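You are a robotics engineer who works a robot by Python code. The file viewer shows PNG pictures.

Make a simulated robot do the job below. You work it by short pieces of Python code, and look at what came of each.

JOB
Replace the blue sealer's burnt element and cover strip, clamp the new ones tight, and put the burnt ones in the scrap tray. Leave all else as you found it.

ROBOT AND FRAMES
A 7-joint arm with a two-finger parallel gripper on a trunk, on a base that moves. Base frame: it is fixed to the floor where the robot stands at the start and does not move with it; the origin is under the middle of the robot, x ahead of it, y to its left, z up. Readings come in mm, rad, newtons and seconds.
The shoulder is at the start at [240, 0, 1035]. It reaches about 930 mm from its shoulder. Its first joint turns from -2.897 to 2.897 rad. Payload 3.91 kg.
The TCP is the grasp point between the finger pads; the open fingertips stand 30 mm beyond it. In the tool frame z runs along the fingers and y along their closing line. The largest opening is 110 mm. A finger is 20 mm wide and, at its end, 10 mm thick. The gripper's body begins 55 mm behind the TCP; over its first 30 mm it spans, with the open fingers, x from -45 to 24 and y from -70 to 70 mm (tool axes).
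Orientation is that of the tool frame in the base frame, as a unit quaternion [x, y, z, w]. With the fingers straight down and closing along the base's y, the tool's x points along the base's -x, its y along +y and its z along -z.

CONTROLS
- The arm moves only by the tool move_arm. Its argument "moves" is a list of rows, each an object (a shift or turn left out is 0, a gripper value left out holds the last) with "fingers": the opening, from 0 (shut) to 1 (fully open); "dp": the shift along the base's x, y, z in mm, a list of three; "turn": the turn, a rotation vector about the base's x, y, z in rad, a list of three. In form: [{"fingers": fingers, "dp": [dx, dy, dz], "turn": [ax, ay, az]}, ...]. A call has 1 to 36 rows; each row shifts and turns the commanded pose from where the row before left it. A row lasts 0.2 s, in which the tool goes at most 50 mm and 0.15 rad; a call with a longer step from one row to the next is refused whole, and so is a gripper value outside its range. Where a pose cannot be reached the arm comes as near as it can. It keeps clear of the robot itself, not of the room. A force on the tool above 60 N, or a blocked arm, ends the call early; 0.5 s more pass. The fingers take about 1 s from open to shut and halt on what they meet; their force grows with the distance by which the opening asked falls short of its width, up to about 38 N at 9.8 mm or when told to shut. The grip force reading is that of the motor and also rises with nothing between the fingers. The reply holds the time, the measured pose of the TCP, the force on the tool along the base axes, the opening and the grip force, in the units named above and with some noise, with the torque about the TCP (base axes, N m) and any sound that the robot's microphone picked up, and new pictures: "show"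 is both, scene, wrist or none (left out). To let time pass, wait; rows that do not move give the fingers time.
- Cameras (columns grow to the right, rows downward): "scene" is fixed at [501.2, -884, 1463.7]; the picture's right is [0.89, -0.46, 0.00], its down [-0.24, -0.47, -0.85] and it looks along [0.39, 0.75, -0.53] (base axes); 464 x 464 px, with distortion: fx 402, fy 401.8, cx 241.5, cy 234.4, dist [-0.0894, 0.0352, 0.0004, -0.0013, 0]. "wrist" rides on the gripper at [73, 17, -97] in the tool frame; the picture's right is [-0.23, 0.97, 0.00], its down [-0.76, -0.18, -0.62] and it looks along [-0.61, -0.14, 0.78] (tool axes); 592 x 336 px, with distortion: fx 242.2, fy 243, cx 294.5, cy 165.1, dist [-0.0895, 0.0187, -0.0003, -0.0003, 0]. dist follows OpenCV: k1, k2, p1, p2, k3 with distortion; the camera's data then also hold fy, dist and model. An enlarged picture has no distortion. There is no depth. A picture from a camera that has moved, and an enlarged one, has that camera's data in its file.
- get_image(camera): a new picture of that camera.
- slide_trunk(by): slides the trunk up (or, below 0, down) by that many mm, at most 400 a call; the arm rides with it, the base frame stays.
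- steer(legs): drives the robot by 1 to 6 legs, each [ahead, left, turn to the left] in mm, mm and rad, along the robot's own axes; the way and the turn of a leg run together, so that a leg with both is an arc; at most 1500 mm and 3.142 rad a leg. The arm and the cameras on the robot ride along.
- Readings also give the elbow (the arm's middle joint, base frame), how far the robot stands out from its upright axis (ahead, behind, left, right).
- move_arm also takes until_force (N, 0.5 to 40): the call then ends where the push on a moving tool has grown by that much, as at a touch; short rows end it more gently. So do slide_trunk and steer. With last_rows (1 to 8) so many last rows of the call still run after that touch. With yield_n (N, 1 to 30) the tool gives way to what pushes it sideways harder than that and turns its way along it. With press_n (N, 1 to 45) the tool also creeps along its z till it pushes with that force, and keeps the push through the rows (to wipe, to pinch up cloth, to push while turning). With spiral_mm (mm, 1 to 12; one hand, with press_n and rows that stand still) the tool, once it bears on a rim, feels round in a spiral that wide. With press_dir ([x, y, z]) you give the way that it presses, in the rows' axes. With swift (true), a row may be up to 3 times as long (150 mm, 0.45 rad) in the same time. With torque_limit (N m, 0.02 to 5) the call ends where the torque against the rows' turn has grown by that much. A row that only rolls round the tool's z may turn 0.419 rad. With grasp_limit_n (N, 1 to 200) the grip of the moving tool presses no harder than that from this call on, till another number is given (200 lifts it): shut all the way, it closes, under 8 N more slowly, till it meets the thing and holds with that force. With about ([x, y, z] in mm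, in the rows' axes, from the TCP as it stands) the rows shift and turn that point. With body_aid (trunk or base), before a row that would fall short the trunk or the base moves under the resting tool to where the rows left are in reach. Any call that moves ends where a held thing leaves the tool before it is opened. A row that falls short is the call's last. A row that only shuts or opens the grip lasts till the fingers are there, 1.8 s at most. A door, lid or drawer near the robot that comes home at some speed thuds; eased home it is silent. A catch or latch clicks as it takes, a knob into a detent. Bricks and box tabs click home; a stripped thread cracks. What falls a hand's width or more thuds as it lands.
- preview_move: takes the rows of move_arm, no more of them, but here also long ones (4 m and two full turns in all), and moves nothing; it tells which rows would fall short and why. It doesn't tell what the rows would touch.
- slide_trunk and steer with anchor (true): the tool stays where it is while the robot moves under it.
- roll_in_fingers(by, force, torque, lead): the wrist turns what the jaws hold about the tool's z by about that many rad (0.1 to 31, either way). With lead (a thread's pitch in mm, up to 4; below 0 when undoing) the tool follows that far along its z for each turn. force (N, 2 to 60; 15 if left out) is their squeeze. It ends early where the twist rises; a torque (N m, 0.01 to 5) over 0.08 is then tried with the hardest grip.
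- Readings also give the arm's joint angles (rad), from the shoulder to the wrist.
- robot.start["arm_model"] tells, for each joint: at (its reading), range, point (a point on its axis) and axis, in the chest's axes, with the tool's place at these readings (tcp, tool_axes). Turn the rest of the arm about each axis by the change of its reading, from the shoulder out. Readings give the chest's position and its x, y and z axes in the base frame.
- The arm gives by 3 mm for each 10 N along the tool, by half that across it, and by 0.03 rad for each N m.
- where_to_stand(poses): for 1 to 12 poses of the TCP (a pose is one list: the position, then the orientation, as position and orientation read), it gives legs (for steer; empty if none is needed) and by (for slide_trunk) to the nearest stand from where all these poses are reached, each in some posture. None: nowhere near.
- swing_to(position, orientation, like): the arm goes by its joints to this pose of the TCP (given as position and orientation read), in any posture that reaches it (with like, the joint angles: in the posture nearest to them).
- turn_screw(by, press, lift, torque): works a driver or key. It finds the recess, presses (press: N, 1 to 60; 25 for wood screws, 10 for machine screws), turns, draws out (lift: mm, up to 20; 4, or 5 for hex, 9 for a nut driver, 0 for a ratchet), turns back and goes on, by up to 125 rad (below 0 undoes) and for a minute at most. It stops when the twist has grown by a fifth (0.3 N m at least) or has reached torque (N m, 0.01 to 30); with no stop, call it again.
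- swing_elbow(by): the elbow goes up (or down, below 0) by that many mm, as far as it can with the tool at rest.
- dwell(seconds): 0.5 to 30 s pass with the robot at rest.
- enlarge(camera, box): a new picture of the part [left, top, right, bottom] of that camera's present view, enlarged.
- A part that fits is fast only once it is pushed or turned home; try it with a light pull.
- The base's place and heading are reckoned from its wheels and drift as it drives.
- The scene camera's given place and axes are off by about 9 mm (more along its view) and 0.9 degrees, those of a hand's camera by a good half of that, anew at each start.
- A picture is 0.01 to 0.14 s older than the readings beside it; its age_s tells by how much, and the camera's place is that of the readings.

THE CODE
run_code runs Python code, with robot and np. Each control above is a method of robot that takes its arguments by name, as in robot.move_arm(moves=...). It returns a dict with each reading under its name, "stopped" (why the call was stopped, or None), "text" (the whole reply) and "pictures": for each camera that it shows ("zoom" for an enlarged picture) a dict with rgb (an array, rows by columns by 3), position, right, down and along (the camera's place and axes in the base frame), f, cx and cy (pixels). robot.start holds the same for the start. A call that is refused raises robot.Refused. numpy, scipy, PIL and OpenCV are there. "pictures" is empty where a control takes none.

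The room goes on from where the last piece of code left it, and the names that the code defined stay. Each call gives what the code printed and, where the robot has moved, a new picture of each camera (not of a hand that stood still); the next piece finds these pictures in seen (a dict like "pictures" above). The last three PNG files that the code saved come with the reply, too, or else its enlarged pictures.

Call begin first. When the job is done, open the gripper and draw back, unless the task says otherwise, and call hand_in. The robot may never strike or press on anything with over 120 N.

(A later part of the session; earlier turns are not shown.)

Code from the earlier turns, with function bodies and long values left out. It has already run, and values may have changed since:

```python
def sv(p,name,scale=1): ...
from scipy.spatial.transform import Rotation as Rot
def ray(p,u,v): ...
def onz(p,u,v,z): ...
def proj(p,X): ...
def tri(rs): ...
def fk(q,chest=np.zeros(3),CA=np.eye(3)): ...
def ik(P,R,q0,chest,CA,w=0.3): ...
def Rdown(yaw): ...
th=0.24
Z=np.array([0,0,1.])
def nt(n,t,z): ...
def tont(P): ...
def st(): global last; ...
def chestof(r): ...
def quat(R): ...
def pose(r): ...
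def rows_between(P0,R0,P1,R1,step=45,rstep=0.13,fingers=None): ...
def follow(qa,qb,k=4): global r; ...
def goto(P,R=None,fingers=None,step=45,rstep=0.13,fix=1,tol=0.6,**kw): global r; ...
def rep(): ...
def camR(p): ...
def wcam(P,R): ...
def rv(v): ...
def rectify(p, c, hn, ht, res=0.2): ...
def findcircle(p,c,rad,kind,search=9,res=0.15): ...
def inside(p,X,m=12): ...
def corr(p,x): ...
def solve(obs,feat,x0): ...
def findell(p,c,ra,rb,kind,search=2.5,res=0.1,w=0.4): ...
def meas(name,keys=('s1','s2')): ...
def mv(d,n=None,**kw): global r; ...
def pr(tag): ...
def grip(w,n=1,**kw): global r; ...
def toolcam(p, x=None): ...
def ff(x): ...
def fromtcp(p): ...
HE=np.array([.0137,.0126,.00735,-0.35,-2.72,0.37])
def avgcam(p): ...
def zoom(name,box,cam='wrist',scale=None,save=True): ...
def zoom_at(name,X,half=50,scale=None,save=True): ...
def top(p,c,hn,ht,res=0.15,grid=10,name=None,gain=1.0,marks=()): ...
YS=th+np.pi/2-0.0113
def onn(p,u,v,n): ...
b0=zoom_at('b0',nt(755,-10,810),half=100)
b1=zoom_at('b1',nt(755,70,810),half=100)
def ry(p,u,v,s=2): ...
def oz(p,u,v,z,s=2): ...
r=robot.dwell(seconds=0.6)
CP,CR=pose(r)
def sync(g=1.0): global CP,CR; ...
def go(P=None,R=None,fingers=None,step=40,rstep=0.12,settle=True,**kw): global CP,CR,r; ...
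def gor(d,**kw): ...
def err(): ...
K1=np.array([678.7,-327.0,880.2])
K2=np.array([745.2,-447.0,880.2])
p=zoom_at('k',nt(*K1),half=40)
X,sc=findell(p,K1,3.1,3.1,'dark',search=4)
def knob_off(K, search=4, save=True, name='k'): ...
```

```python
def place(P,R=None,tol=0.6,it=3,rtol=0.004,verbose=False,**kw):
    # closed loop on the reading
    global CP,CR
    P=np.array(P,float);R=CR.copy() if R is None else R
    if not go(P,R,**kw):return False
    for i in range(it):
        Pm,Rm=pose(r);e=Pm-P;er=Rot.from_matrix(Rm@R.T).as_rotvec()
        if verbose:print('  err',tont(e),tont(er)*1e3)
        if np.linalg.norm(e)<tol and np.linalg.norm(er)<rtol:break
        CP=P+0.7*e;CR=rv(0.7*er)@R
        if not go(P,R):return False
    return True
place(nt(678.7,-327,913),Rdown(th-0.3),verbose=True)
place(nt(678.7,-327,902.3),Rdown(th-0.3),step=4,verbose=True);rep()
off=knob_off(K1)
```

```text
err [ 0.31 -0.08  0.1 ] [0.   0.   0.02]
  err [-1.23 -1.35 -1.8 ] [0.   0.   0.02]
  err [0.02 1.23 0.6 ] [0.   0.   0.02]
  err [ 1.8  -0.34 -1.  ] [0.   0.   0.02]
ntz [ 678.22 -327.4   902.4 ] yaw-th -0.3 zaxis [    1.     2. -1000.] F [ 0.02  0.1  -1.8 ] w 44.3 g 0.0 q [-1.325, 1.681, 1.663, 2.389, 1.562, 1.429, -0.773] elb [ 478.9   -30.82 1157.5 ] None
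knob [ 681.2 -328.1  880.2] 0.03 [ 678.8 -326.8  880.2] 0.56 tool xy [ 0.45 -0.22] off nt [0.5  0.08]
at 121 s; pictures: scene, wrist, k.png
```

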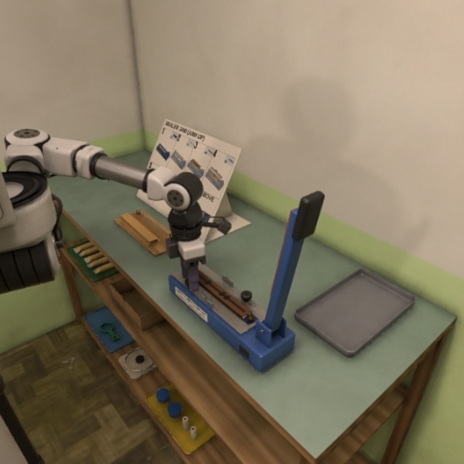

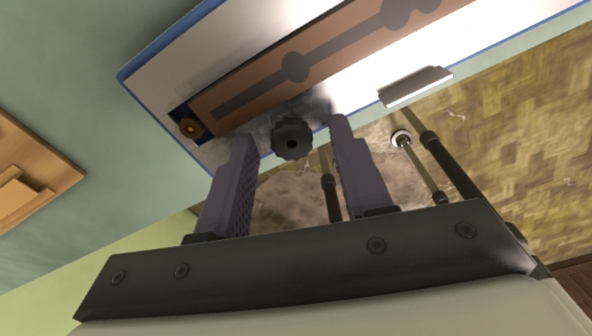

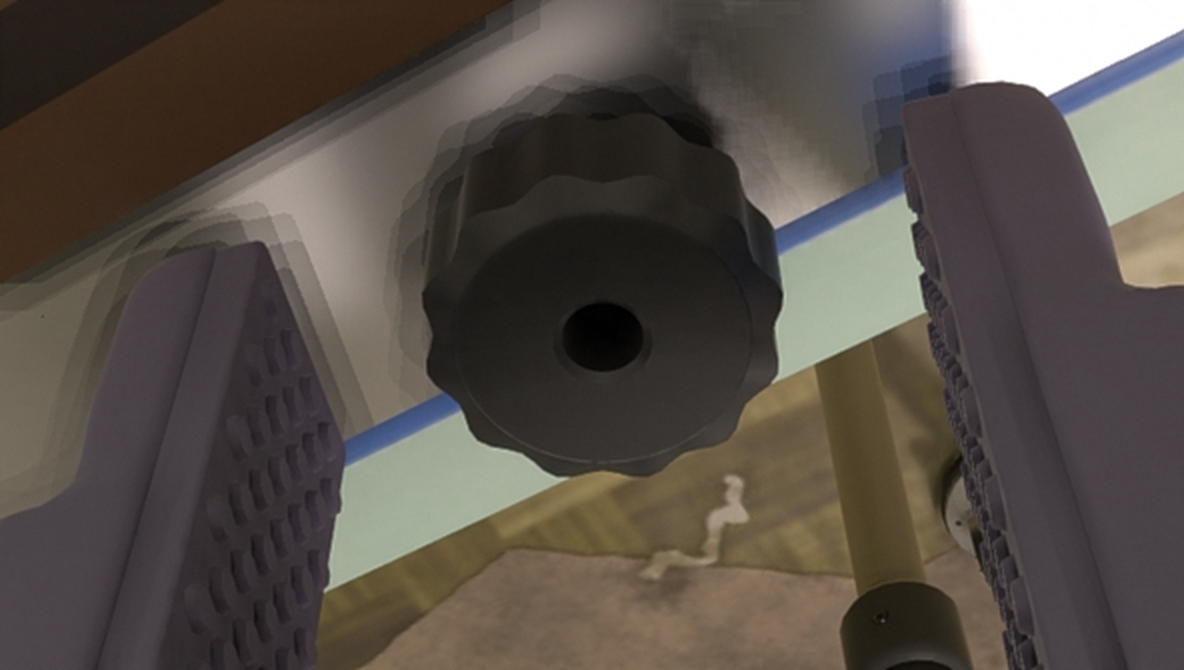

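```python
def ft(tag=''):
    extra=[l for l in r['text'].split('\n') if any(k in l for k in ('sound','heard','click','thud','crack','stopped','reach','microphone'))]
    print(tag,'P',tont(r['position']),'F',tont(r.get('mean force',r['contact_force'])),'M',tont(r['ft_torque']),'w',r['grip_width'],'g',r['grasp_force'],'q7',r['joint angles'][6],extra if extra else '')
def turn(a,n=1,dz=0,**kw):
    # a>0 anticlockwise from above
    global r,CP,CR
    r=robot.move_arm(moves=[{'turn':[0,0,a/n],'dp':[0,0,dz/n]}]*n,**kw)
    if r['stopped']:sync()
    else:CR=rv(Z*a)@CR;CP=CP+Z*dz
    return r
grip(0,2);r=robot.dwell(seconds=0.5);ft('grip')
for i in range(8):
    turn(0.04);ft(i)
    if r['stopped'] or abs(r['ft_torque'][2])>1.2:break
```

```text
grip P [ 678.36 -327.23  902.4 ] F [ 0.46  1.   -0.15] M [0.04 0.   0.04] w 23.5 g 38.0 q7 -0.773 
0 P [ 678.36 -327.23  902.4 ] F [-2.08  3.7   2.1 ] M [ 0.02 -0.04 -0.16] w 23.5 g 38.3 q7 -0.803 
1 P [ 678.36 -327.23  902.4 ] F [0.31 0.44 3.2 ] M [-0.02 -0.   -0.1 ] w 23.5 g 38.0 q7 -0.848 
2 P [ 678.36 -327.23  902.4 ] F [-0.25  0.68 -0.7 ] M [-0.01  0.01 -0.16] w 23.5 g 38.0 q7 -0.89 
3 P [ 678.36 -327.23  902.4 ] F [-0.54  0.34  0.1 ] M [ 0.    0.   -0.13] w 23.5 g 38.2 q7 -0.93 
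4 P [ 678.36 -327.23  902.4 ] F [-2.1  -1.03 -0.5 ] M [ 0.06  0.02 -0.13] w 23.5 g 38.0 q7 -0.967 
5 P [ 678.34 -327.32  902.4 ] F [-1.08 -2.31 -0.2 ] M [ 0.1   0.02 -0.1 ] w 23.5 g 37.6 q7 -1.002 
6 P [ 678.43 -327.35  902.4 ] F [-0.82 -0.83  0.2 ] M [-0.01 -0.03 -0.08] w 23.5 g 38.0 q7 -1.047 
7 P [ 678.43 -327.35  902.4 ] F [-4.14 -0.53 -2.5 ] M [-0.02 -0.03 -0.09] w 23.5 g 37.9 q7 -1.08
at 126 s; pictures: scene, wrist
```

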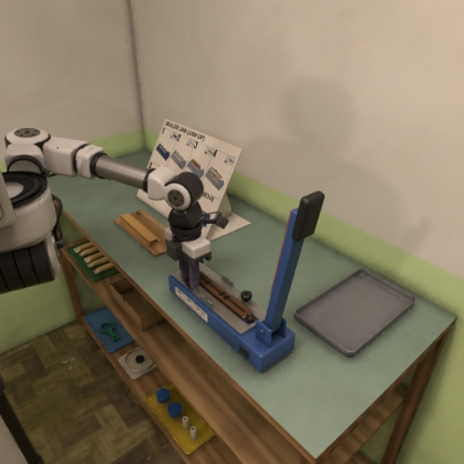

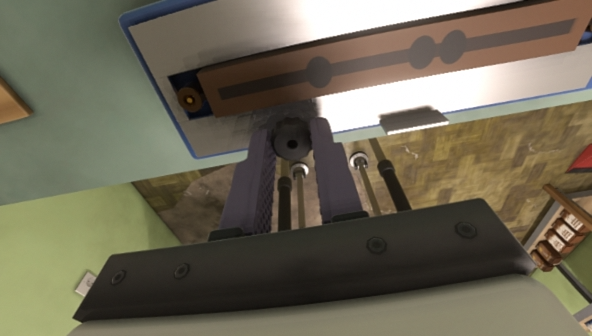

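```python
for i in range(7):
    turn(0.2,dz=0.03);r=robot.dwell(seconds=0.5);ft(i)
    if r['stopped']:break
p=zoom_at('k',nt(*K1),half=40)
grip(36,2);r=robot.dwell(seconds=0.5);ft('open')
```

```text
0 P [ 678.53 -327.37  902.4 ] F [-0.87 -0.01 -2.52] M [-0.01  0.06 -0.02] w 23.5 g 38.0 q7 -1.288 
1 P [ 678.51 -327.47  902.5 ] F [-0.42 -0.06 -2.72] M [-0.01 -0.01 -0.04] w 23.5 g 38.1 q7 -1.489 
2 P [ 678.6  -327.49  902.5 ] F [-0.59 -0.5  -2.92] M [ 0.06  0.12 -0.02] w 23.5 g 38.1 q7 -1.682 
3 P [ 678.58 -327.59  902.5 ] F [-1.15 -0.27 -3.54] M [-0.01 -0.09 -0.02] w 23.4 g 38.3 q7 -1.892 
4 P [ 678.68 -327.61  902.5 ] F [-2.3  -1.8  -3.18] M [-0.07 -0.08 -0.06] w 23.7 g 38.2 q7 -2.086 
5 P [ 678.7  -327.52  902.6 ] F [ 0.46 -3.9  -2.96] M [-0.09  0.02 -0.03] w 23.7 g 38.3 q7 -2.278 
6 P [ 678.79 -326.72  902.7 ] F [-0.31 -4.12 -3.12] M [-0.12 -0.02  0.  ] w 23.2 g 38.4 q7 -2.482 
open P [ 677.86 -328.03  900.3 ] F [-0.01  0.16 -0.07] M [-0.02  0.01 -0.01] w 36.6 g 0.0 q7 -2.484
at 136 s; pictures: scene, wrist, k.png
```

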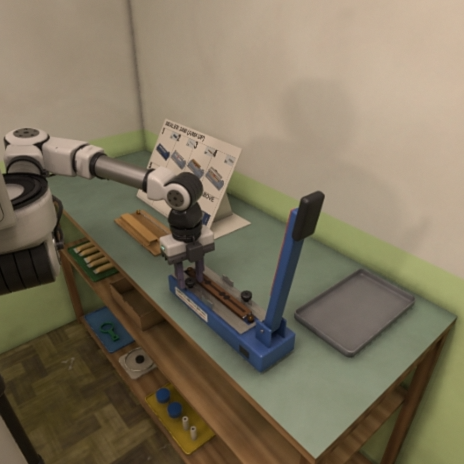

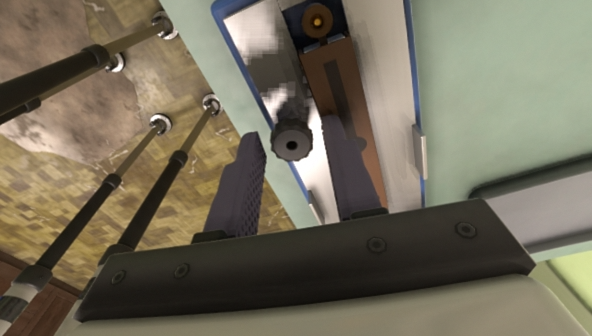

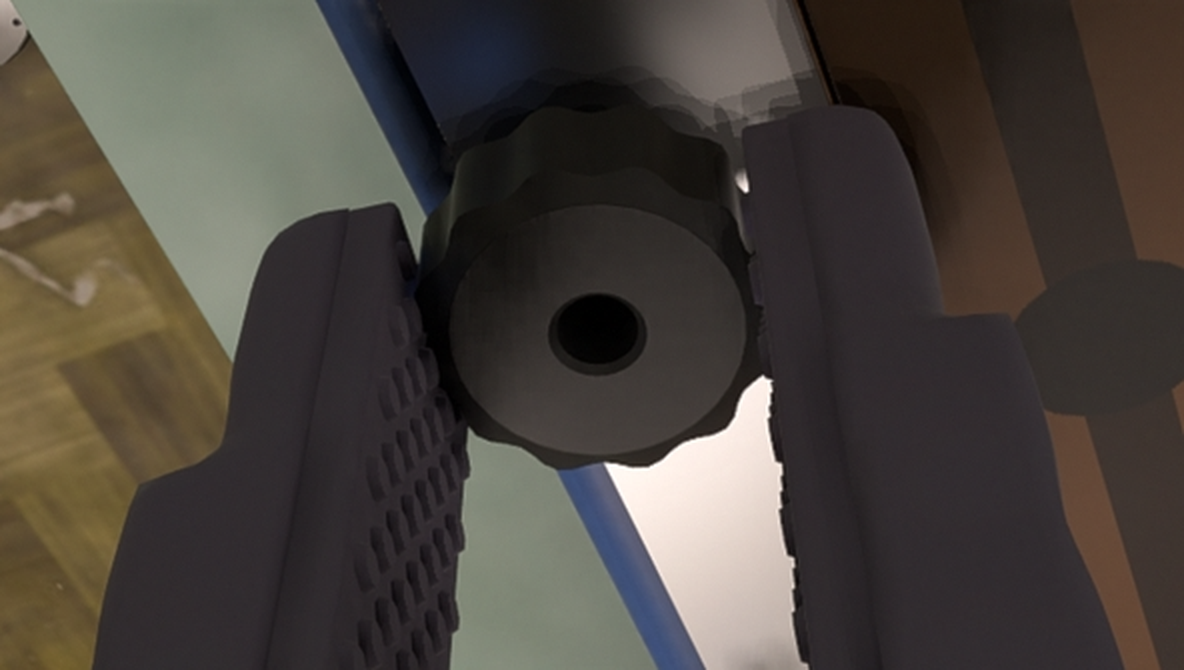

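```python
sync(0.5)
place(nt(678.7,-327,903.3),Rdown(th+0.3),it=2);rep()
r=robot.roll_in_fingers(by=-12.56,force=15,lead=-0.8);print(r['text']);sync();rep()
```

```text
ntz [ 677.7  -325.31  903.1 ] yaw-th 0.3004 zaxis [   -6.    -2. -1000.] F [-0.12 -0.07 -0.4 ] w 36.6 g 0.1 q [-1.325, 1.698, 1.658, 2.384, 1.541, 1.421, -1.367] elb [ 476.06  -29.81 1162.8 ] None
time: 196.9
position: [736.3, -156.4, 904.4]
orientation: [0.966, 0.26, -0.003, 0.007]
contact_force: [0.2, 0.1, -0.2]
mean force: [-0.06, 0.12, 0.11]
ft_torque: [0.0, 0.01, -0.01]
grip_width: 39.1
grasp_force: 0.2
joint angles: [-1.307, 1.901, 1.738, 2.386, 1.443, 1.208, -1.323]
elbow: [475.1, 66.9, 1227.6]
trunk travel left (down, up): [-634.0, 49.0]
robot x, y, heading: [194.7, -328.2, 0.226]
stands out: [668.0, 340.0, 397.0, 340.0]
chest position: [331.3, -296.4, 1118.6]
chest axes: [[0.9742, 0.2256, 0.0], [-0.2256, 0.9742, 0.0], [0.0, 0.0, 1.0]]
fingers rolled: -12.566
strokes: 5
ntz [ 678.02 -326.94  904.4 ] yaw-th 0.2858 zaxis [   -6.   -14. -1000.] F [ 0.22  0.05 -0.2 ] w 39.1 g 0.2 q [-1.307, 1.901, 1.738, 2.386, 1.443, 1.208, -1.323] elb [ 477.38  -47.95 1227.6 ] None
at 197 s; pictures: scene, wrist
```

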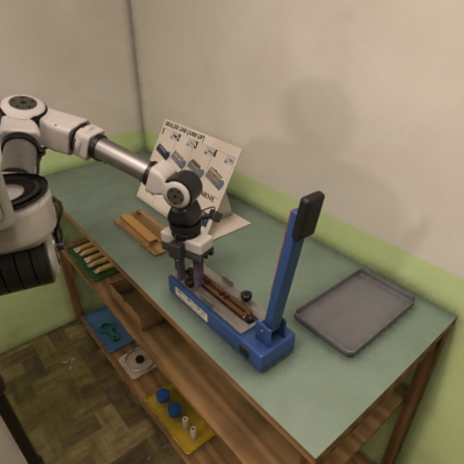

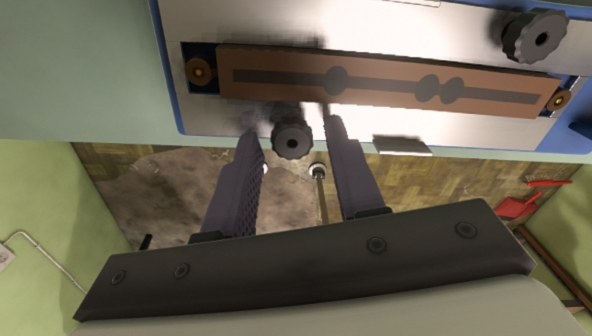

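```python
S1=np.array([712.4,-349.2,869.4])
def knob_z(K,ref=S1,save=True,half=60):
    p=zoom_at('k',0.5*nt(*K)+0.5*nt(*ref),half=half,save=save)
    Xs,_=findell(p,ref,8.4,7,'chroma',search=3)
    p['position']=p['position']+nt(*ref)-Xs
    X,sc=findell(p,K,3.3,3.3,'dark',search=7)
    o,d=ray(p,*proj(p,X)[0]);k=nt(*K)
    s_=((k-o)[:2]@d[:2])/(d[:2]@d[:2]);Y=o+s_*d
    print('knob top',tont(Y),'ref shift',tont(nt(*ref)-Xs))
    return Y[2]
knob_z(K1)
zoom('sc',[165,250,243,328],cam='scene')
```

```text
knob top [ 678.68 -326.81  881.87] ref shift [-0.4  0.2  0. ]
at 197 s; pictures: k.png, sc.png
```

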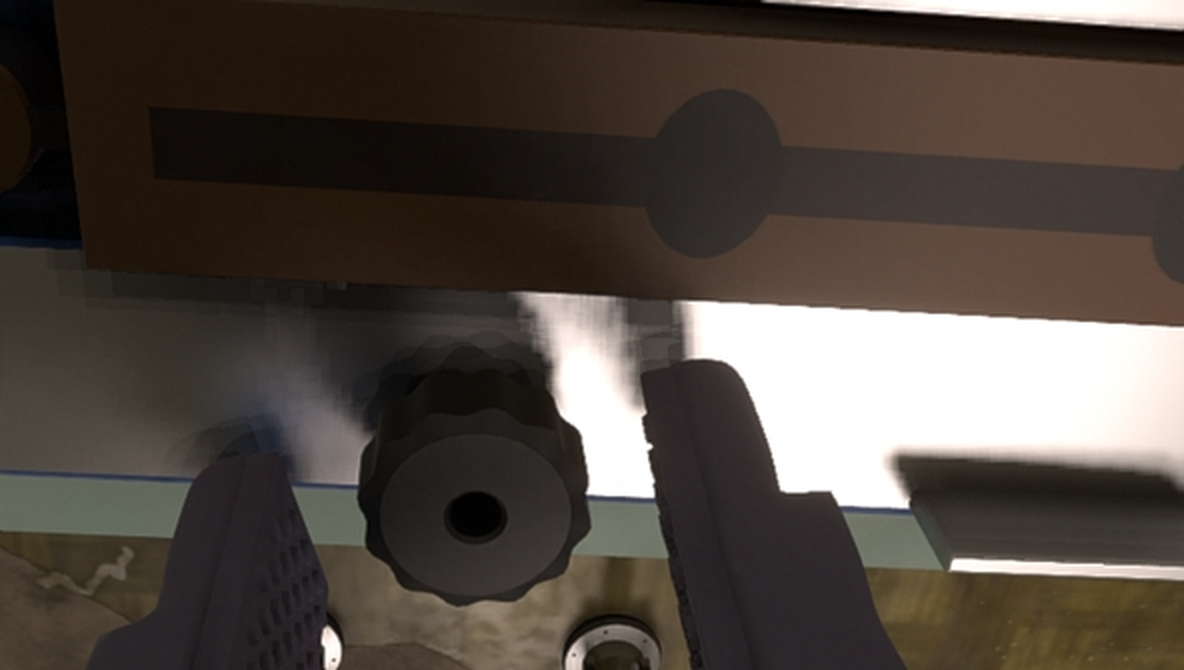

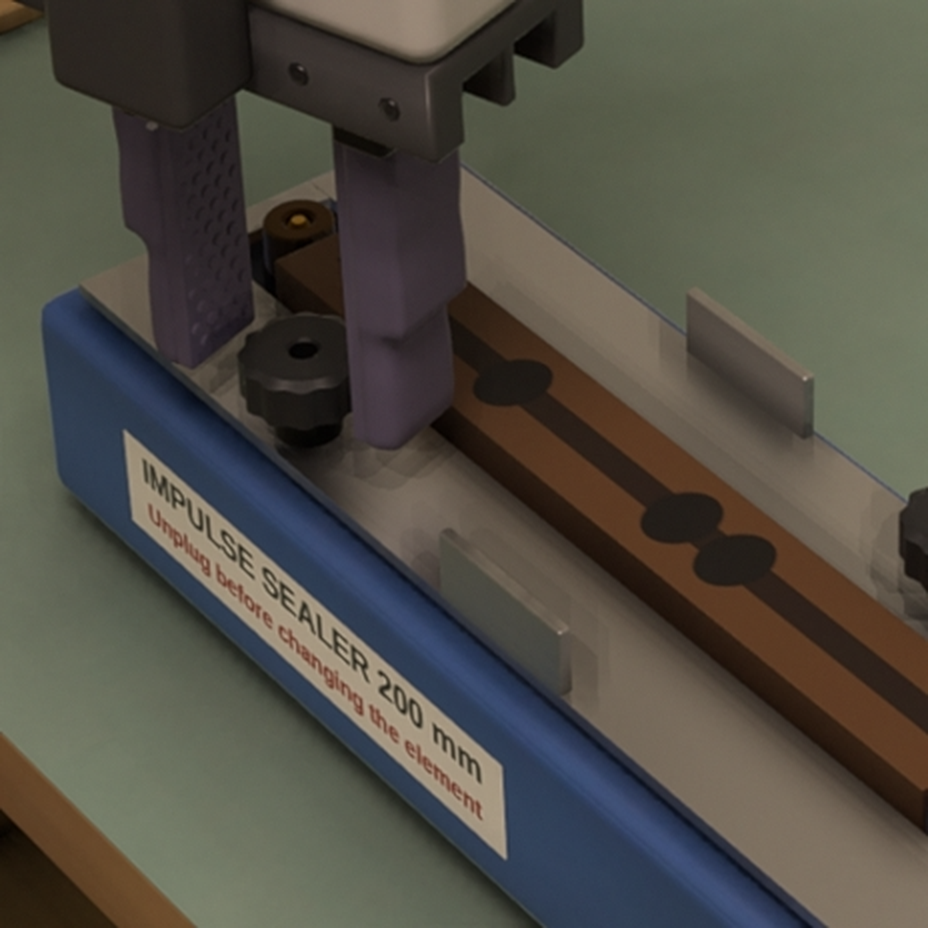

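```python
place(nt(678.7,-327,904.2),Rdown(th+0.3),it=2);rep()
r=robot.roll_in_fingers(by=-18.85,force=15,lead=-0.9);print(r['text']);sync();rep()
if r['grip_width']>30:knob_z(K1+[0,0,4])
```

```text
ntz [ 676.96 -328.74  905.3 ] yaw-th 0.3004 zaxis [   -0.     2. -1000.] F [ 0.17  0.68 -0.2 ] w 39.1 g 0.0 q [-1.293, 1.909, 1.742, 2.388, 1.452, 1.211, -1.358] elb [ 480.08  -53.35 1232.9 ] None
time: 256.4
position: [737.9, -156.1, 911.4]
orientation: [0.632, 0.775, -0.002, 0.0]
contact_force: [-0.1, 0.2, 0.1]
ft_torque: [-0.02, 0.03, -0.01]
grip_width: 25.1
grasp_force: 13.7
joint angles: [-1.321, 1.836, 1.684, 2.386, 1.463, 1.297, -2.58]
elbow: [470.5, 69.1, 1210.1]
trunk travel left (down, up): [-633.0, 49.0]
robot x, y, heading: [194.7, -328.2, 0.226]
stands out: [624.0, 340.0, 403.0, 340.0]
chest position: [331.3, -296.4, 1118.3]
chest axes: [[0.9742, 0.2256, 0.0], [-0.2256, 0.9742, 0.0], [0.0, 0.0, 1.0]]
fingers rolled: -13.788
strokes: 5
stopped: it has come off its thread and is still held
ntz [ 679.64 -327.03  911.4 ] yaw-th 1.5334 zaxis [   -3.    -2. -1000.] F [-0.05  0.22  0.1 ] w 25.1 g 13.7 q [-1.321, 1.836, 1.684, 2.386, 1.463, 1.297, -2.58] elb [ 473.44  -44.72 1210.1 ] it has come off its thread and is still held
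at 256 s; pictures: scene, wrist
```

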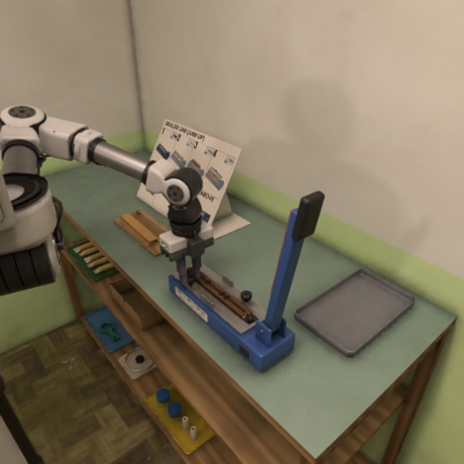

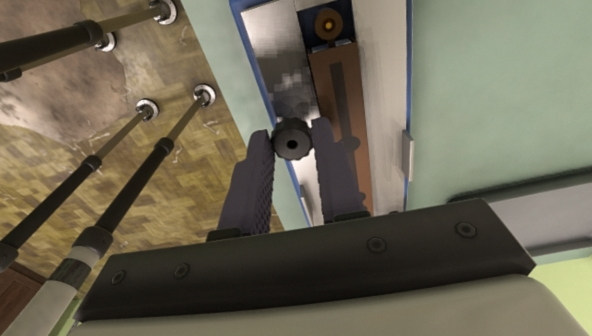

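```python
for i in range(5):
    gor((0,0,3),settle=False,until_force=5);ft(i)
    if r['stopped']:break
if not r['stopped']:
    gor((0,0,15));rep()
    p=zoom_at('k',nt(*K1)+Z*10,half=40)
    zoom('sc',[165,240,243,318],cam='scene')
```

```text
0 P [ 679.77 -326.95  915.2 ] F [ 0.05 -0.63 -0.3 ] M [-0.02  0.   -0.01] w 25.6 g 0.1 q7 -2.576 
1 P [ 678.2  -324.92  917.8 ] F [ 0.48  0.71 -0.1 ] M [0.   0.02 0.  ] w 24.3 g 36.2 q7 -2.574 
2 P [ 679.06 -326.47  920.  ] F [-0.19 -0.36  0.7 ] M [ 0.01 -0.   -0.03] w 24.3 g 36.3 q7 -2.571 
3 P [ 678.72 -325.77  923.7 ] F [-0.56  0.65 -0.1 ] M [-0.   -0.01  0.03] w 24.3 g 37.0 q7 -2.567 
4 P [ 677.54 -327.64  926.4 ] F [ 0.46 -0.63  0.7 ] M [ 0.02  0.01 -0.02] w 24.3 g 36.3 q7 -2.569 
ntz [ 677.46 -327.11  943.8 ] yaw-th 1.5334 zaxis [   -3.    -2. -1000.] F [ 0.1  -0.44  0.  ] w 24.3 g 36.9 q [-1.346, 1.874, 1.593, 2.386, 1.372, 1.332, -2.557] elb [ 465.51  -44.32 1222.3 ] None
at 260 s; pictures: scene, wrist, k.png, sc.png
```

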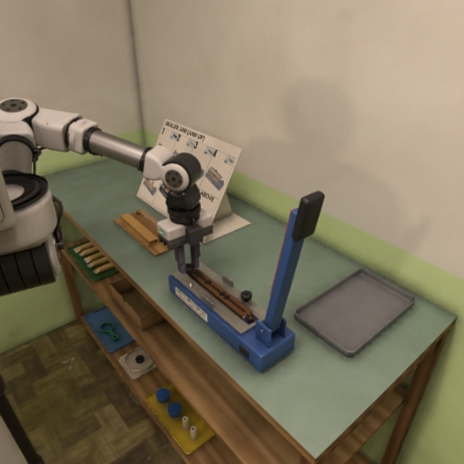

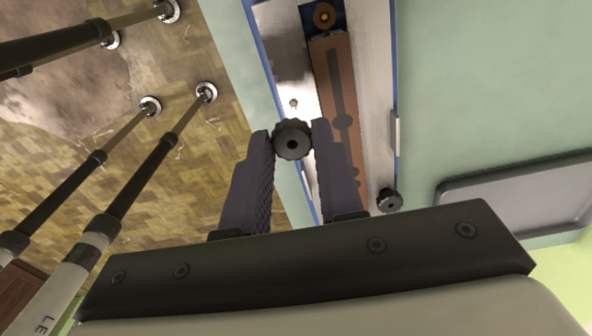

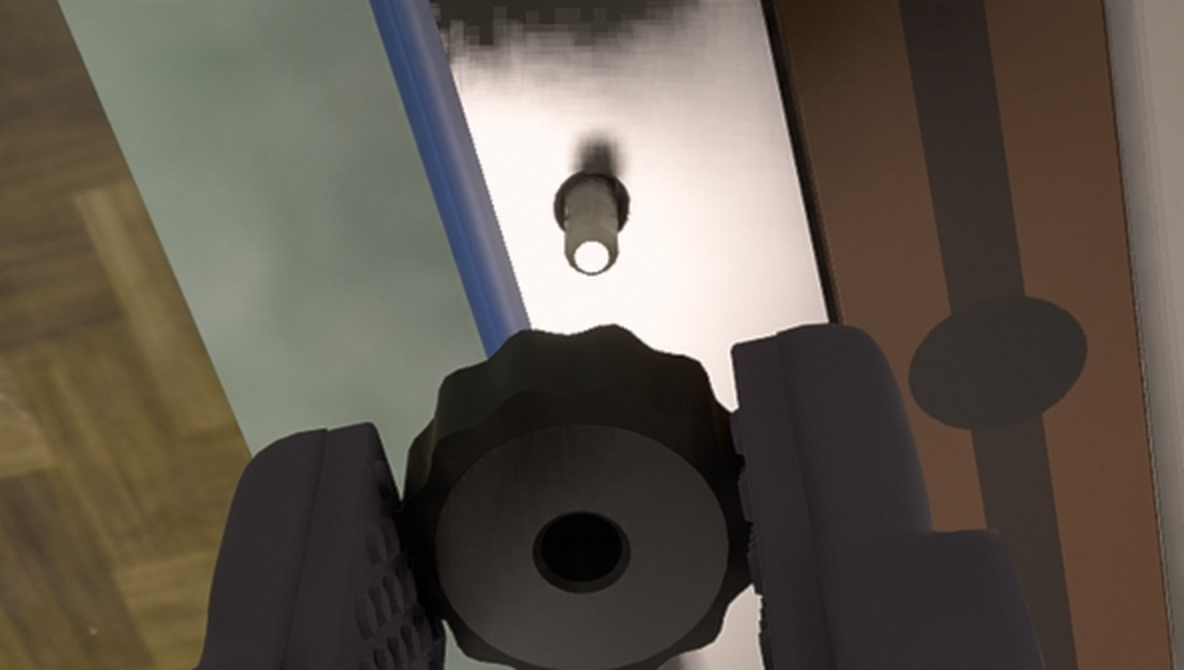

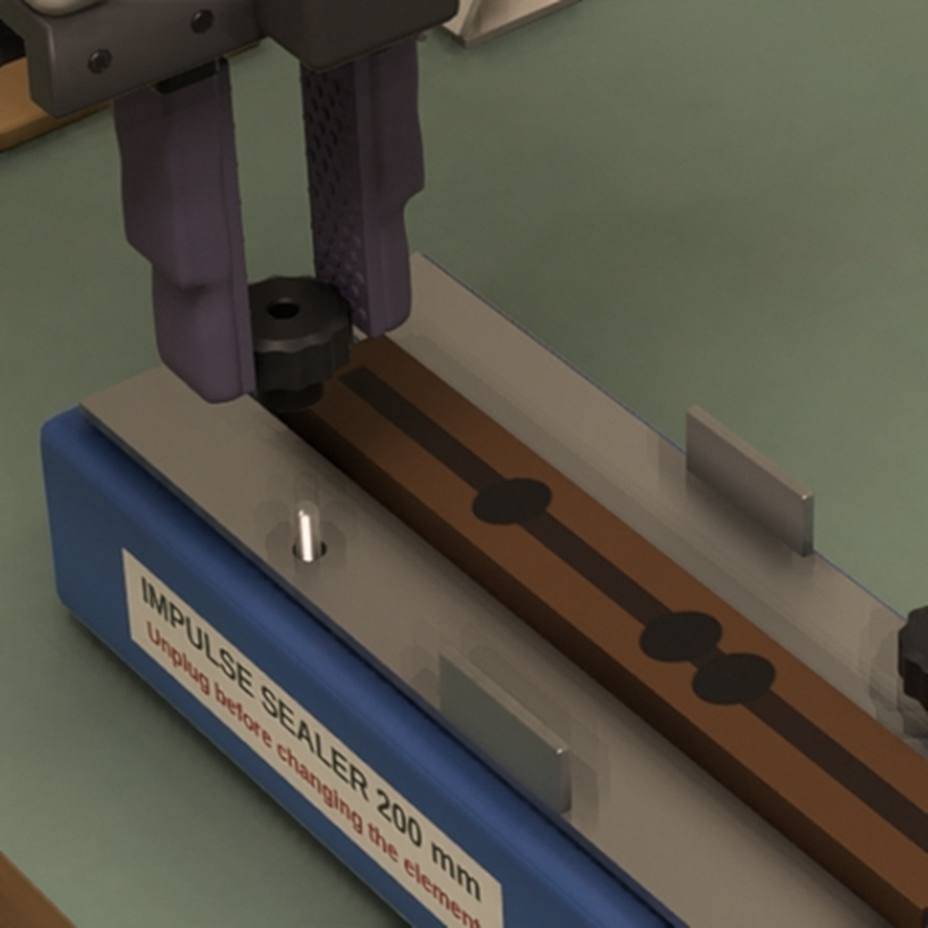

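```python
go(nt(690,-170,945),Rdown(th+np.pi/2));place(nt(690,-170,856),it=1);rep()
gor((0,0,-18),step=1.5,until_force=2.5);ft();r=robot.dwell(seconds=0.5);ft()
p=zoom_at('k',pose(r)[0]-Z*25,half=40)
```

```text
ntz [ 688.25 -169.45  856.4 ] yaw-th 1.5674 zaxis [   -5.    -4. -1000.] F [0.87 0.61 0.3 ] w 24.3 g 36.4 q [-1.587, 1.744, 1.831, 2.171, 1.566, 1.264, -2.142] elb [ 383.49  -17.25 1169.6 ] None
STOP stopped in row 12: the force on the tool changed by as much as was asked; the commanded pose now lies on the row's line, as far along as the tool got 
 P [ 688.37 -169.38  841.2 ] F [ 0.41  0.   -0.3 ] M [ 0.01 -0.01  0.01] w 24.3 g 36.4 q7 -2.147 ["stopped in row 12: the force on the tool changed by as much as was asked; the commanded pose now lies on the row's line, as far along as the tool got"]
 P [ 688.49 -169.31  841.2 ] F [ 0.19 -0.11  0.36] M [ 0.    0.02 -0.02] w 24.3 g 36.1 q7 -2.147
at 268 s; pictures: scene, wrist, k.png
```

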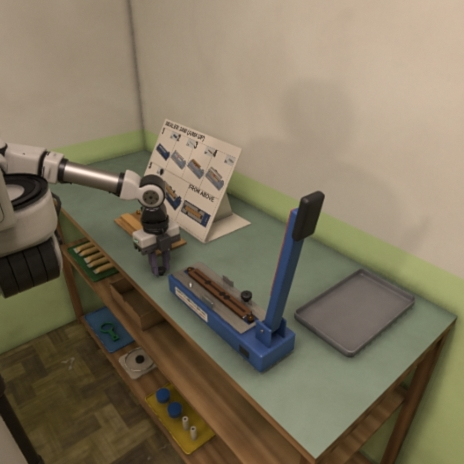

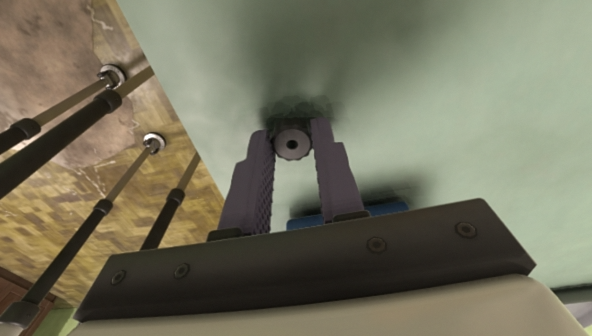

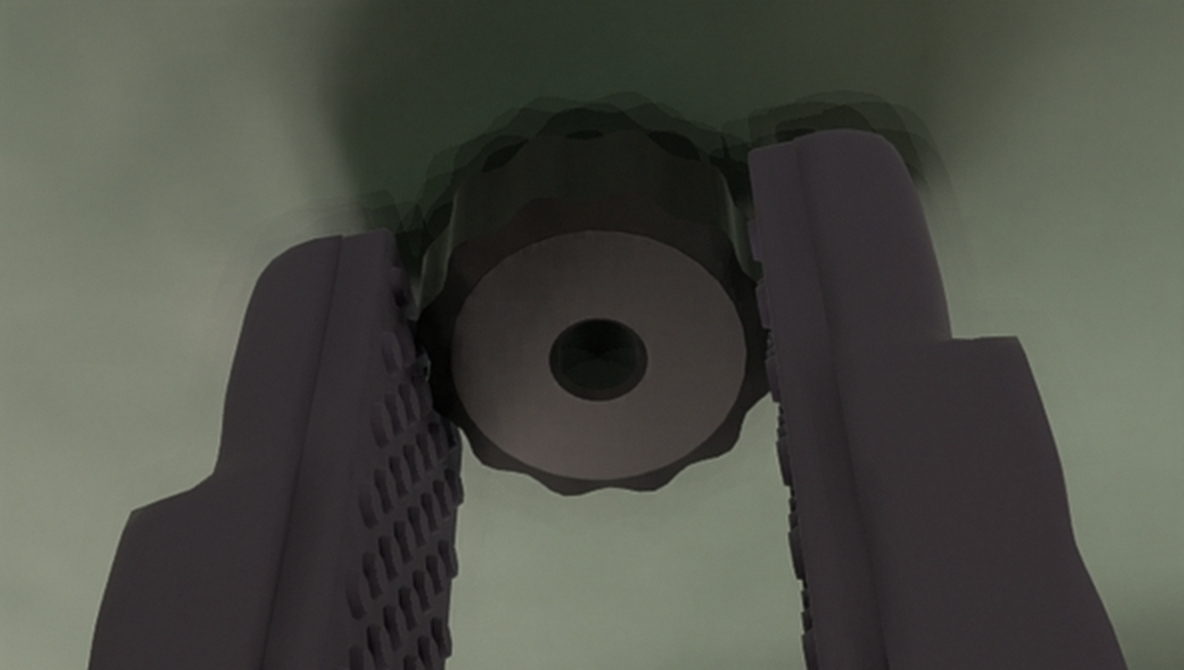

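```python
grip(45,3);r=robot.dwell(seconds=0.5);ft()
gor((0,0,30),step=10);p=zoom_at('k0',nt(688.5,-169.3,820),half=40)
gor((0,0,80))
go(nt(745,-400,950),Rdown(th+1.0));place(nt(745.2,-447,920),Rdown(th+1.0),it=2);rep()
off=knob_off(K2)
zoom('sc',[190,180,340,330],cam='scene')
```

```text
P [ 688.49 -169.31  841.2 ] F [-0.13  0.26  0.25] M [ 0.03 -0.01  0.01] w 45.8 g 0.0 q7 -2.15 
ntz [ 744.81 -447.37  920.4 ] yaw-th 1.0026 zaxis [    1.     3. -1000.] F [-0.48 -0.29  0.1 ] w 45.8 g 0.1 q [-0.88, 1.827, 1.709, 2.159, 1.428, 1.319, -2.258] elb [ 601.05 -125.67 1210.7 ] None
knob [ 745.9 -448.3  880.2] 0.48 [ 745.8 -448.3  880.2] 1.1 tool xy [-1.    0.98] off nt [ 0.28 -1.37]
at 278 s; pictures: scene, wrist, k0.png, k.png, sc.png
```

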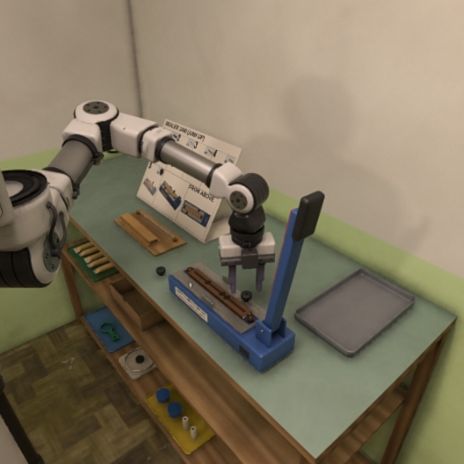

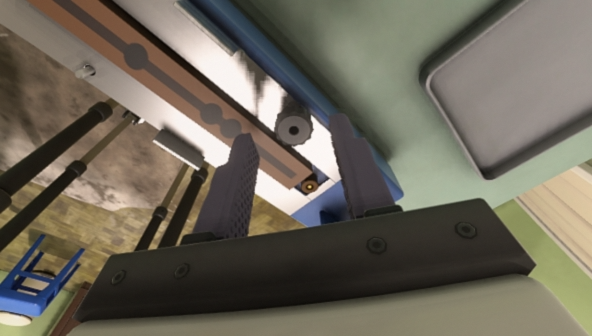

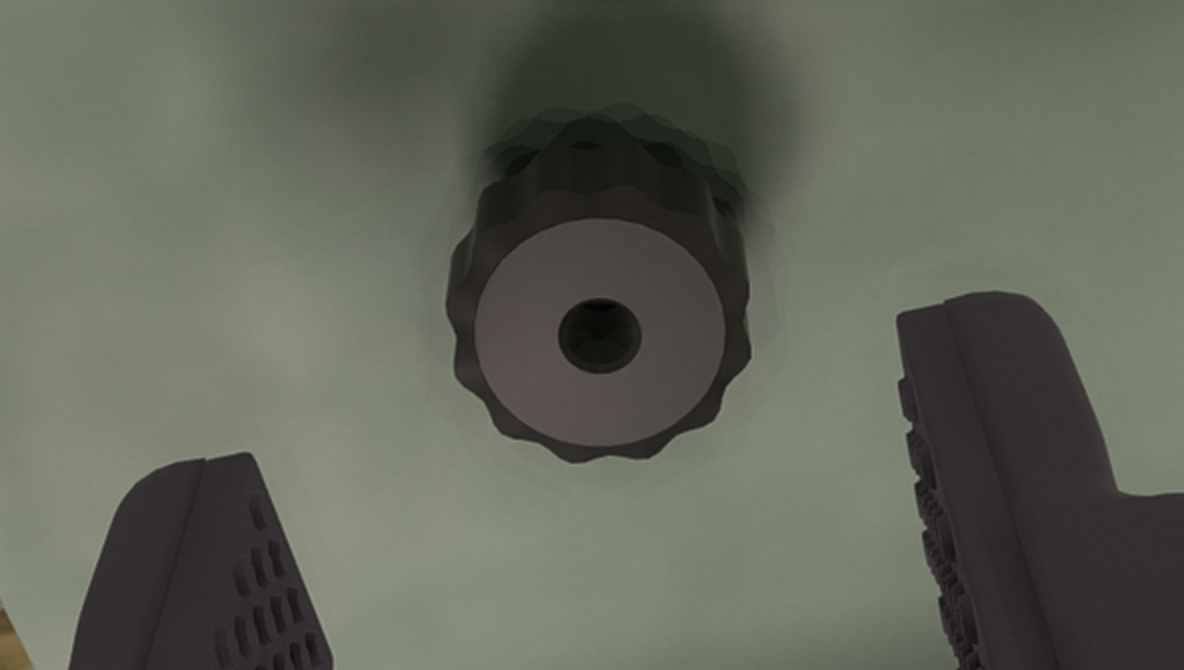

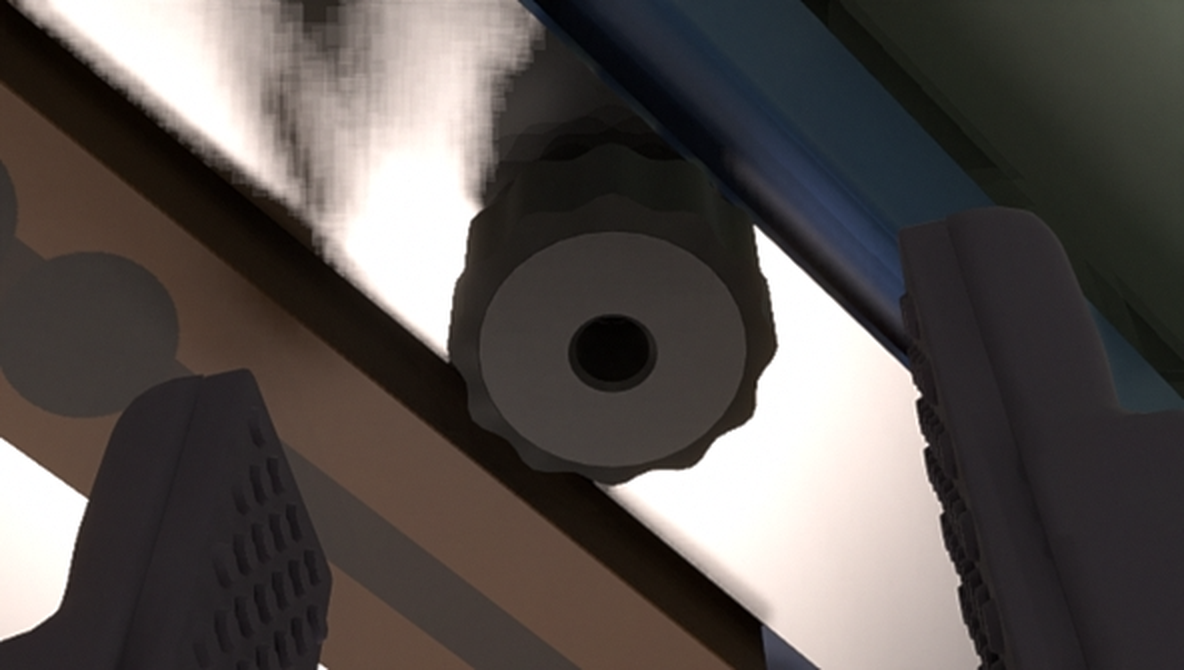

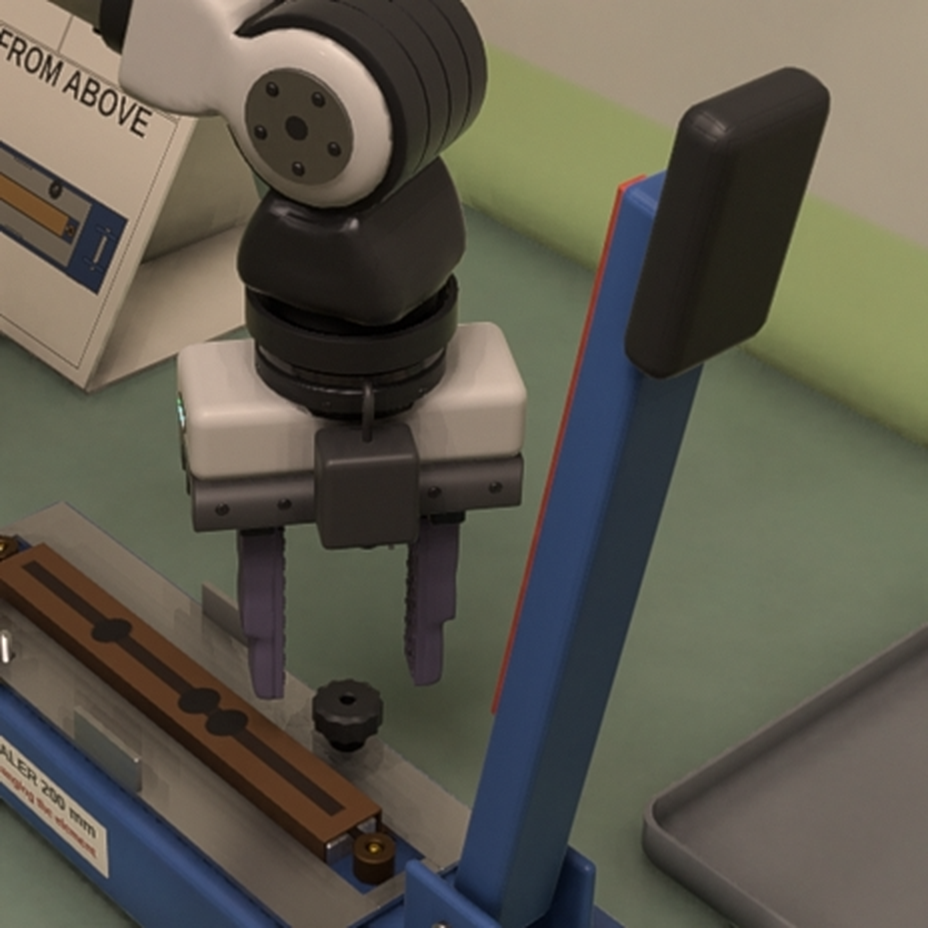

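```python
K2=np.array([745.4,-447.8,880.2])
place(nt(K2[0],K2[1],913),Rdown(th-0.05),it=1)
place(nt(K2[0],K2[1],902.5),step=4,it=2);rep()
off=knob_off(K2)
if np.linalg.norm(off[:2])<1.5:
    grip(0,2);r=robot.dwell(seconds=0.5);ft('grip')
    for i in range(6):
        turn(0.04);ft(i)
        if r['stopped'] or abs(r['ft_torque'][2])>1.0:break
    turn(1.1,n=6,dz=0.15);r=robot.dwell(seconds=0.5);ft()
    grip(38,2);r=robot.dwell(seconds=0.5);ft('open')
```

```text
ntz [ 745.  -447.   901.5] yaw-th -0.0538 zaxis [   -2.    -2. -1000.] F [-1.07  0.67 -0.1 ] w 45.8 g 0.1 q [-0.874, 1.751, 1.721, 2.154, 1.497, 1.347, -1.216] elb [ 609.32 -118.84 1182.9 ] None
knob [ 745.2 -447.7  880.2] 0.18 [ 745.2 -447.9  880.2] 0.84 tool xy [0.19 0.23] off nt [ 0.17 -0.24]
grip P [ 745.1  -447.02  901.5 ] F [ 0.42 -0.37 -0.3 ] M [0. 0. 0.] w 24.7 g 37.8 q7 -1.216 
0 P [ 745.1  -447.02  901.5 ] F [ 0.25 -1.09  0.4 ] M [-0.03  0.01 -0.06] w 24.7 g 38.0 q7 -1.258 
1 P [ 745.1  -447.02  901.5 ] F [0.22 0.46 0.5 ] M [-0.01 -0.05 -0.05] w 24.7 g 38.3 q7 -1.293 
2 P [ 745.1  -447.02  901.5 ] F [ 0.   -0.41  0.1 ] M [ 0.01 -0.   -0.07] w 24.7 g 37.6 q7 -1.337 
3 P [ 745.1  -447.02  901.5 ] F [ 0.1  -0.44  1.1 ] M [-0.   -0.01 -0.04] w 24.7 g 38.4 q7 -1.375 
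4 P [ 745.1  -447.02  901.5 ] F [ 0.78 -0.6  -0.3 ] M [-0.01  0.   -0.05] w 24.7 g 37.7 q7 -1.417 
5 P [ 744.98 -447.1   901.5 ] F [-1.83 -2.02  0.3 ] M [-0.18  0.13 -0.03] w 24.7 g 38.2 q7 -1.459 
 P [ 745.07 -447.12  901.7 ] F [-2.18  1.89  2.65] M [-0.04 -0.02 -0.01] w 24.7 g 38.0 q7 -2.56 
open P [ 745.  -447.   901.7] F [-0.06 -0.37 -0.15] M [-0.   -0.02 -0.01] w 37.7 g 0.0 q7 -2.562
at 294 s; pictures: scene, wrist, k.png
```

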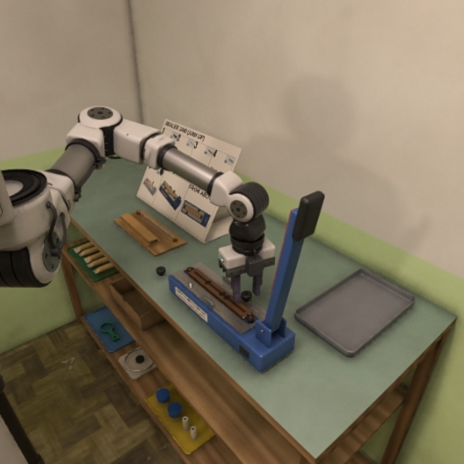

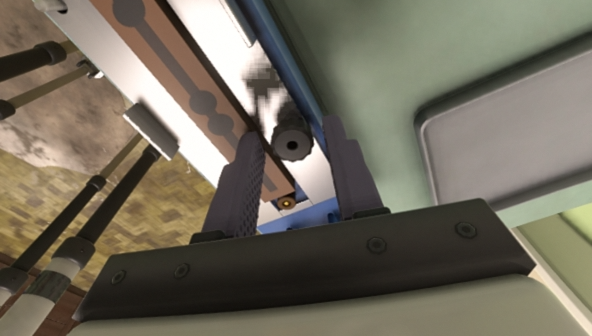

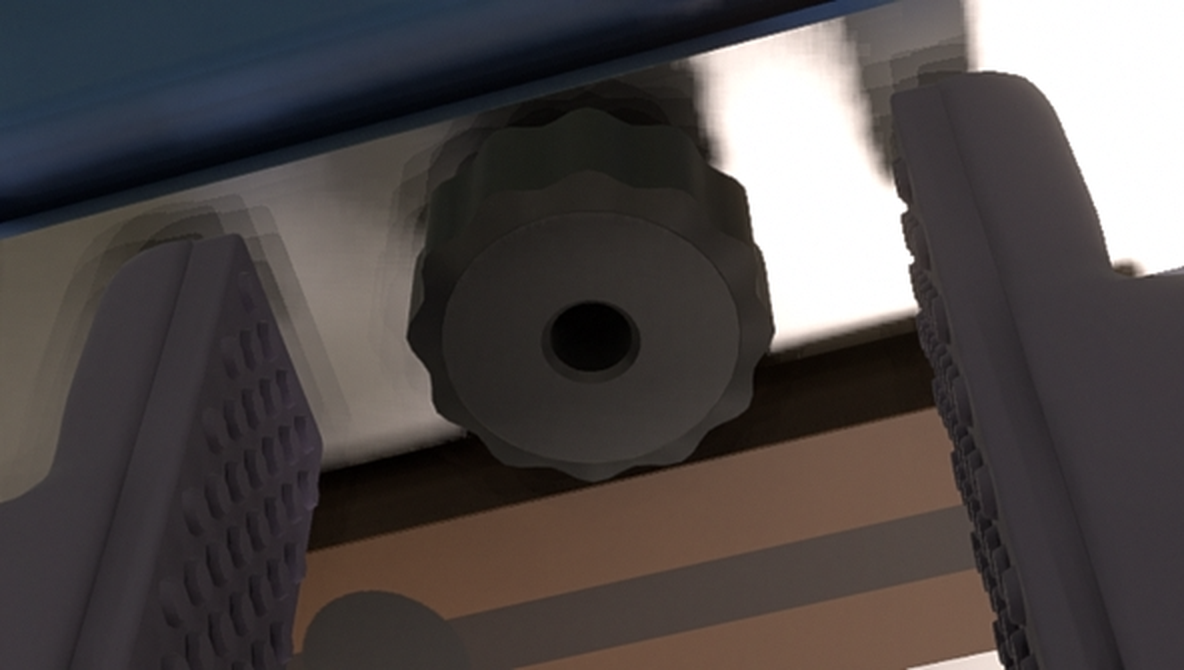

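```python
sync(0.5)
place(nt(K2[0],K2[1]+0.3,902.6),Rdown(th+0.2),it=2);rep()
r=robot.roll_in_fingers(by=-31,force=15,lead=-0.9);print(r['text']);sync();rep()
```

```text
ntz [ 745.92 -447.02  901.5 ] yaw-th 0.2038 zaxis [    0.     4. -1000.] F [-0.29 -0.34 -0.3 ] w 37.7 g 0.0 q [-0.874, 1.766, 1.73, 2.157, 1.492, 1.333, -1.473] elb [ 606.82 -124.82 1187.9 ] None
time: 368.0
position: [829.8, -259.8, 903.2]
orientation: [0.675, 0.738, 0.0, -0.005]
contact_force: [-0.2, -0.1, 0.2]
mean force: [-0.12, 0.35, 0.06]
ft_torque: [0.0, -0.01, -0.01]
grip_width: 37.4
grasp_force: 0.0
joint angles: [-0.824, 1.963, 1.845, 2.152, 1.365, 1.147, -2.66]
elbow: [626.6, -0.7, 1252.1]
trunk travel left (down, up): [-640.0, 42.0]
robot x, y, heading: [194.7, -328.2, 0.226]
stands out: [695.0, 340.0, 340.0, 340.0]
chest position: [331.5, -297.5, 1123.9]
chest axes: [[0.9742, 0.2256, 0.0], [-0.2256, 0.9742, 0.0], [0.0, 0.0, 1.0]]
fingers rolled: -16.93
strokes: 6
ntz [ 744.26 -449.6   903.2 ] yaw-th 1.4199 zaxis [   -6.     8. -1000.] F [-0.22 -0.05  0.2 ] w 37.4 g 0.0 q [-0.824, 1.963, 1.845, 2.152, 1.365, 1.147, -2.66] elb [ 608.47 -149.62 1252.1 ] None
at 368 s; pictures: scene, wrist
```

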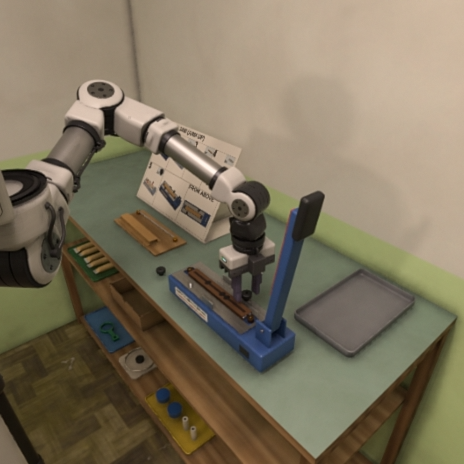

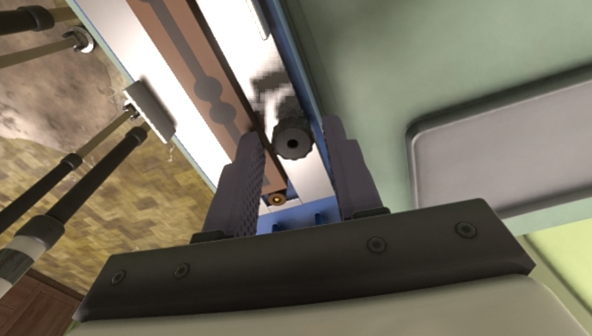

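```python
place(nt(K2[0],K2[1]+0.3,904.3),Rdown(th+0.2),it=2);rep()
r=robot.roll_in_fingers(by=-16,force=15,lead=-0.9);print(r['text']);sync();rep()
```

```text
ntz [ 746.19 -447.19  904.2 ] yaw-th 0.2015 zaxis [    0.     2. -1000.] F [0.12 0.49 0.8 ] w 37.4 g 0.0 q [-0.859, 1.848, 1.766, 2.155, 1.438, 1.258, -1.461] elb [ 608.58 -131.12 1216.9 ] None
time: 402.4
position: [829.9, -256.2, 910.2]
orientation: [0.674, 0.739, -0.001, 0.003]
contact_force: [1.3, -0.7, -0.3]
ft_torque: [-0.03, -0.03, -0.01]
grip_width: 25.0
grasp_force: 14.4
joint angles: [-0.852, 1.93, 1.799, 2.161, 1.381, 1.183, -2.667]
elbow: [619.4, 8.2, 1240.2]
trunk travel left (down, up): [-639.0, 43.0]
robot x, y, heading: [194.6, -328.2, 0.226]
stands out: [694.0, 340.0, 340.0, 340.0]
chest position: [332.3, -297.8, 1125.0]
chest axes: [[0.9742, 0.2256, 0.0], [-0.2256, 0.9742, 0.0], [0.0, 0.0, 1.0]]
fingers rolled: -7.505
strokes: 3
stopped: it has come off its thread and is still held
ntz [ 745.21 -446.13  910.2 ] yaw-th 1.4227 zaxis [    2.    -6. -1000.] F [ 1.1  -0.99 -0.3 ] w 25.0 g 14.4 q [-0.852, 1.93, 1.799, 2.161, 1.381, 1.183, -2.667] elb [ 603.6  -139.27 1240.2 ] it has come off its thread and is still held
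at 402 s; pictures: scene, wrist
```

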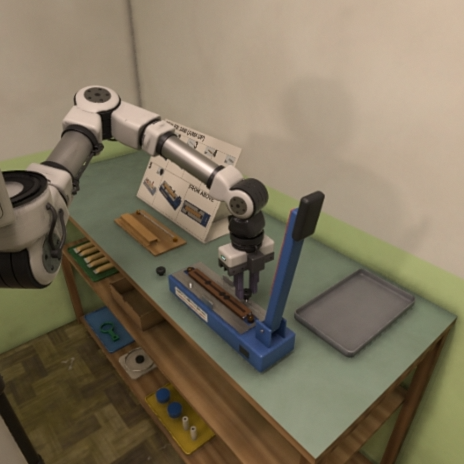

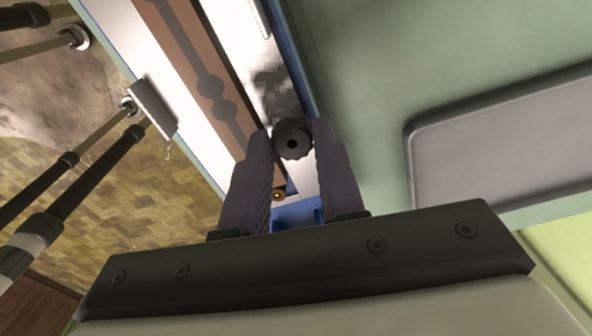

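```python
grip(0,3);r=robot.dwell(seconds=0.5);ft()
gor((0,0,15),step=3,until_force=5);ft()
if not r['stopped']:
    gor((0,0,18));rep()
    p=zoom_at('k',nt(*K2)+Z*10,half=40)
```

```text
P [ 745.31 -446.15  910.2 ] F [ 0.42 -0.18 -0.18] M [-0.02  0.03  0.  ] w 24.7 g 36.3 q7 -2.667 
 P [ 745.3  -448.72  925.  ] F [ 0.1  -0.39  0.18] M [-0.    0.02 -0.06] w 24.7 g 36.2 q7 -2.669 
ntz [ 743.06 -447.76  943.6 ] yaw-th 1.4227 zaxis [    1.    -4. -1000.] F [-0.54  0.34  0.7 ] w 24.7 g 36.7 q [-0.888, 1.906, 1.686, 2.161, 1.347, 1.288, -2.658] elb [ 597.14 -129.45 1241.  ] None
at 407 s; pictures: scene, wrist, k.png
```

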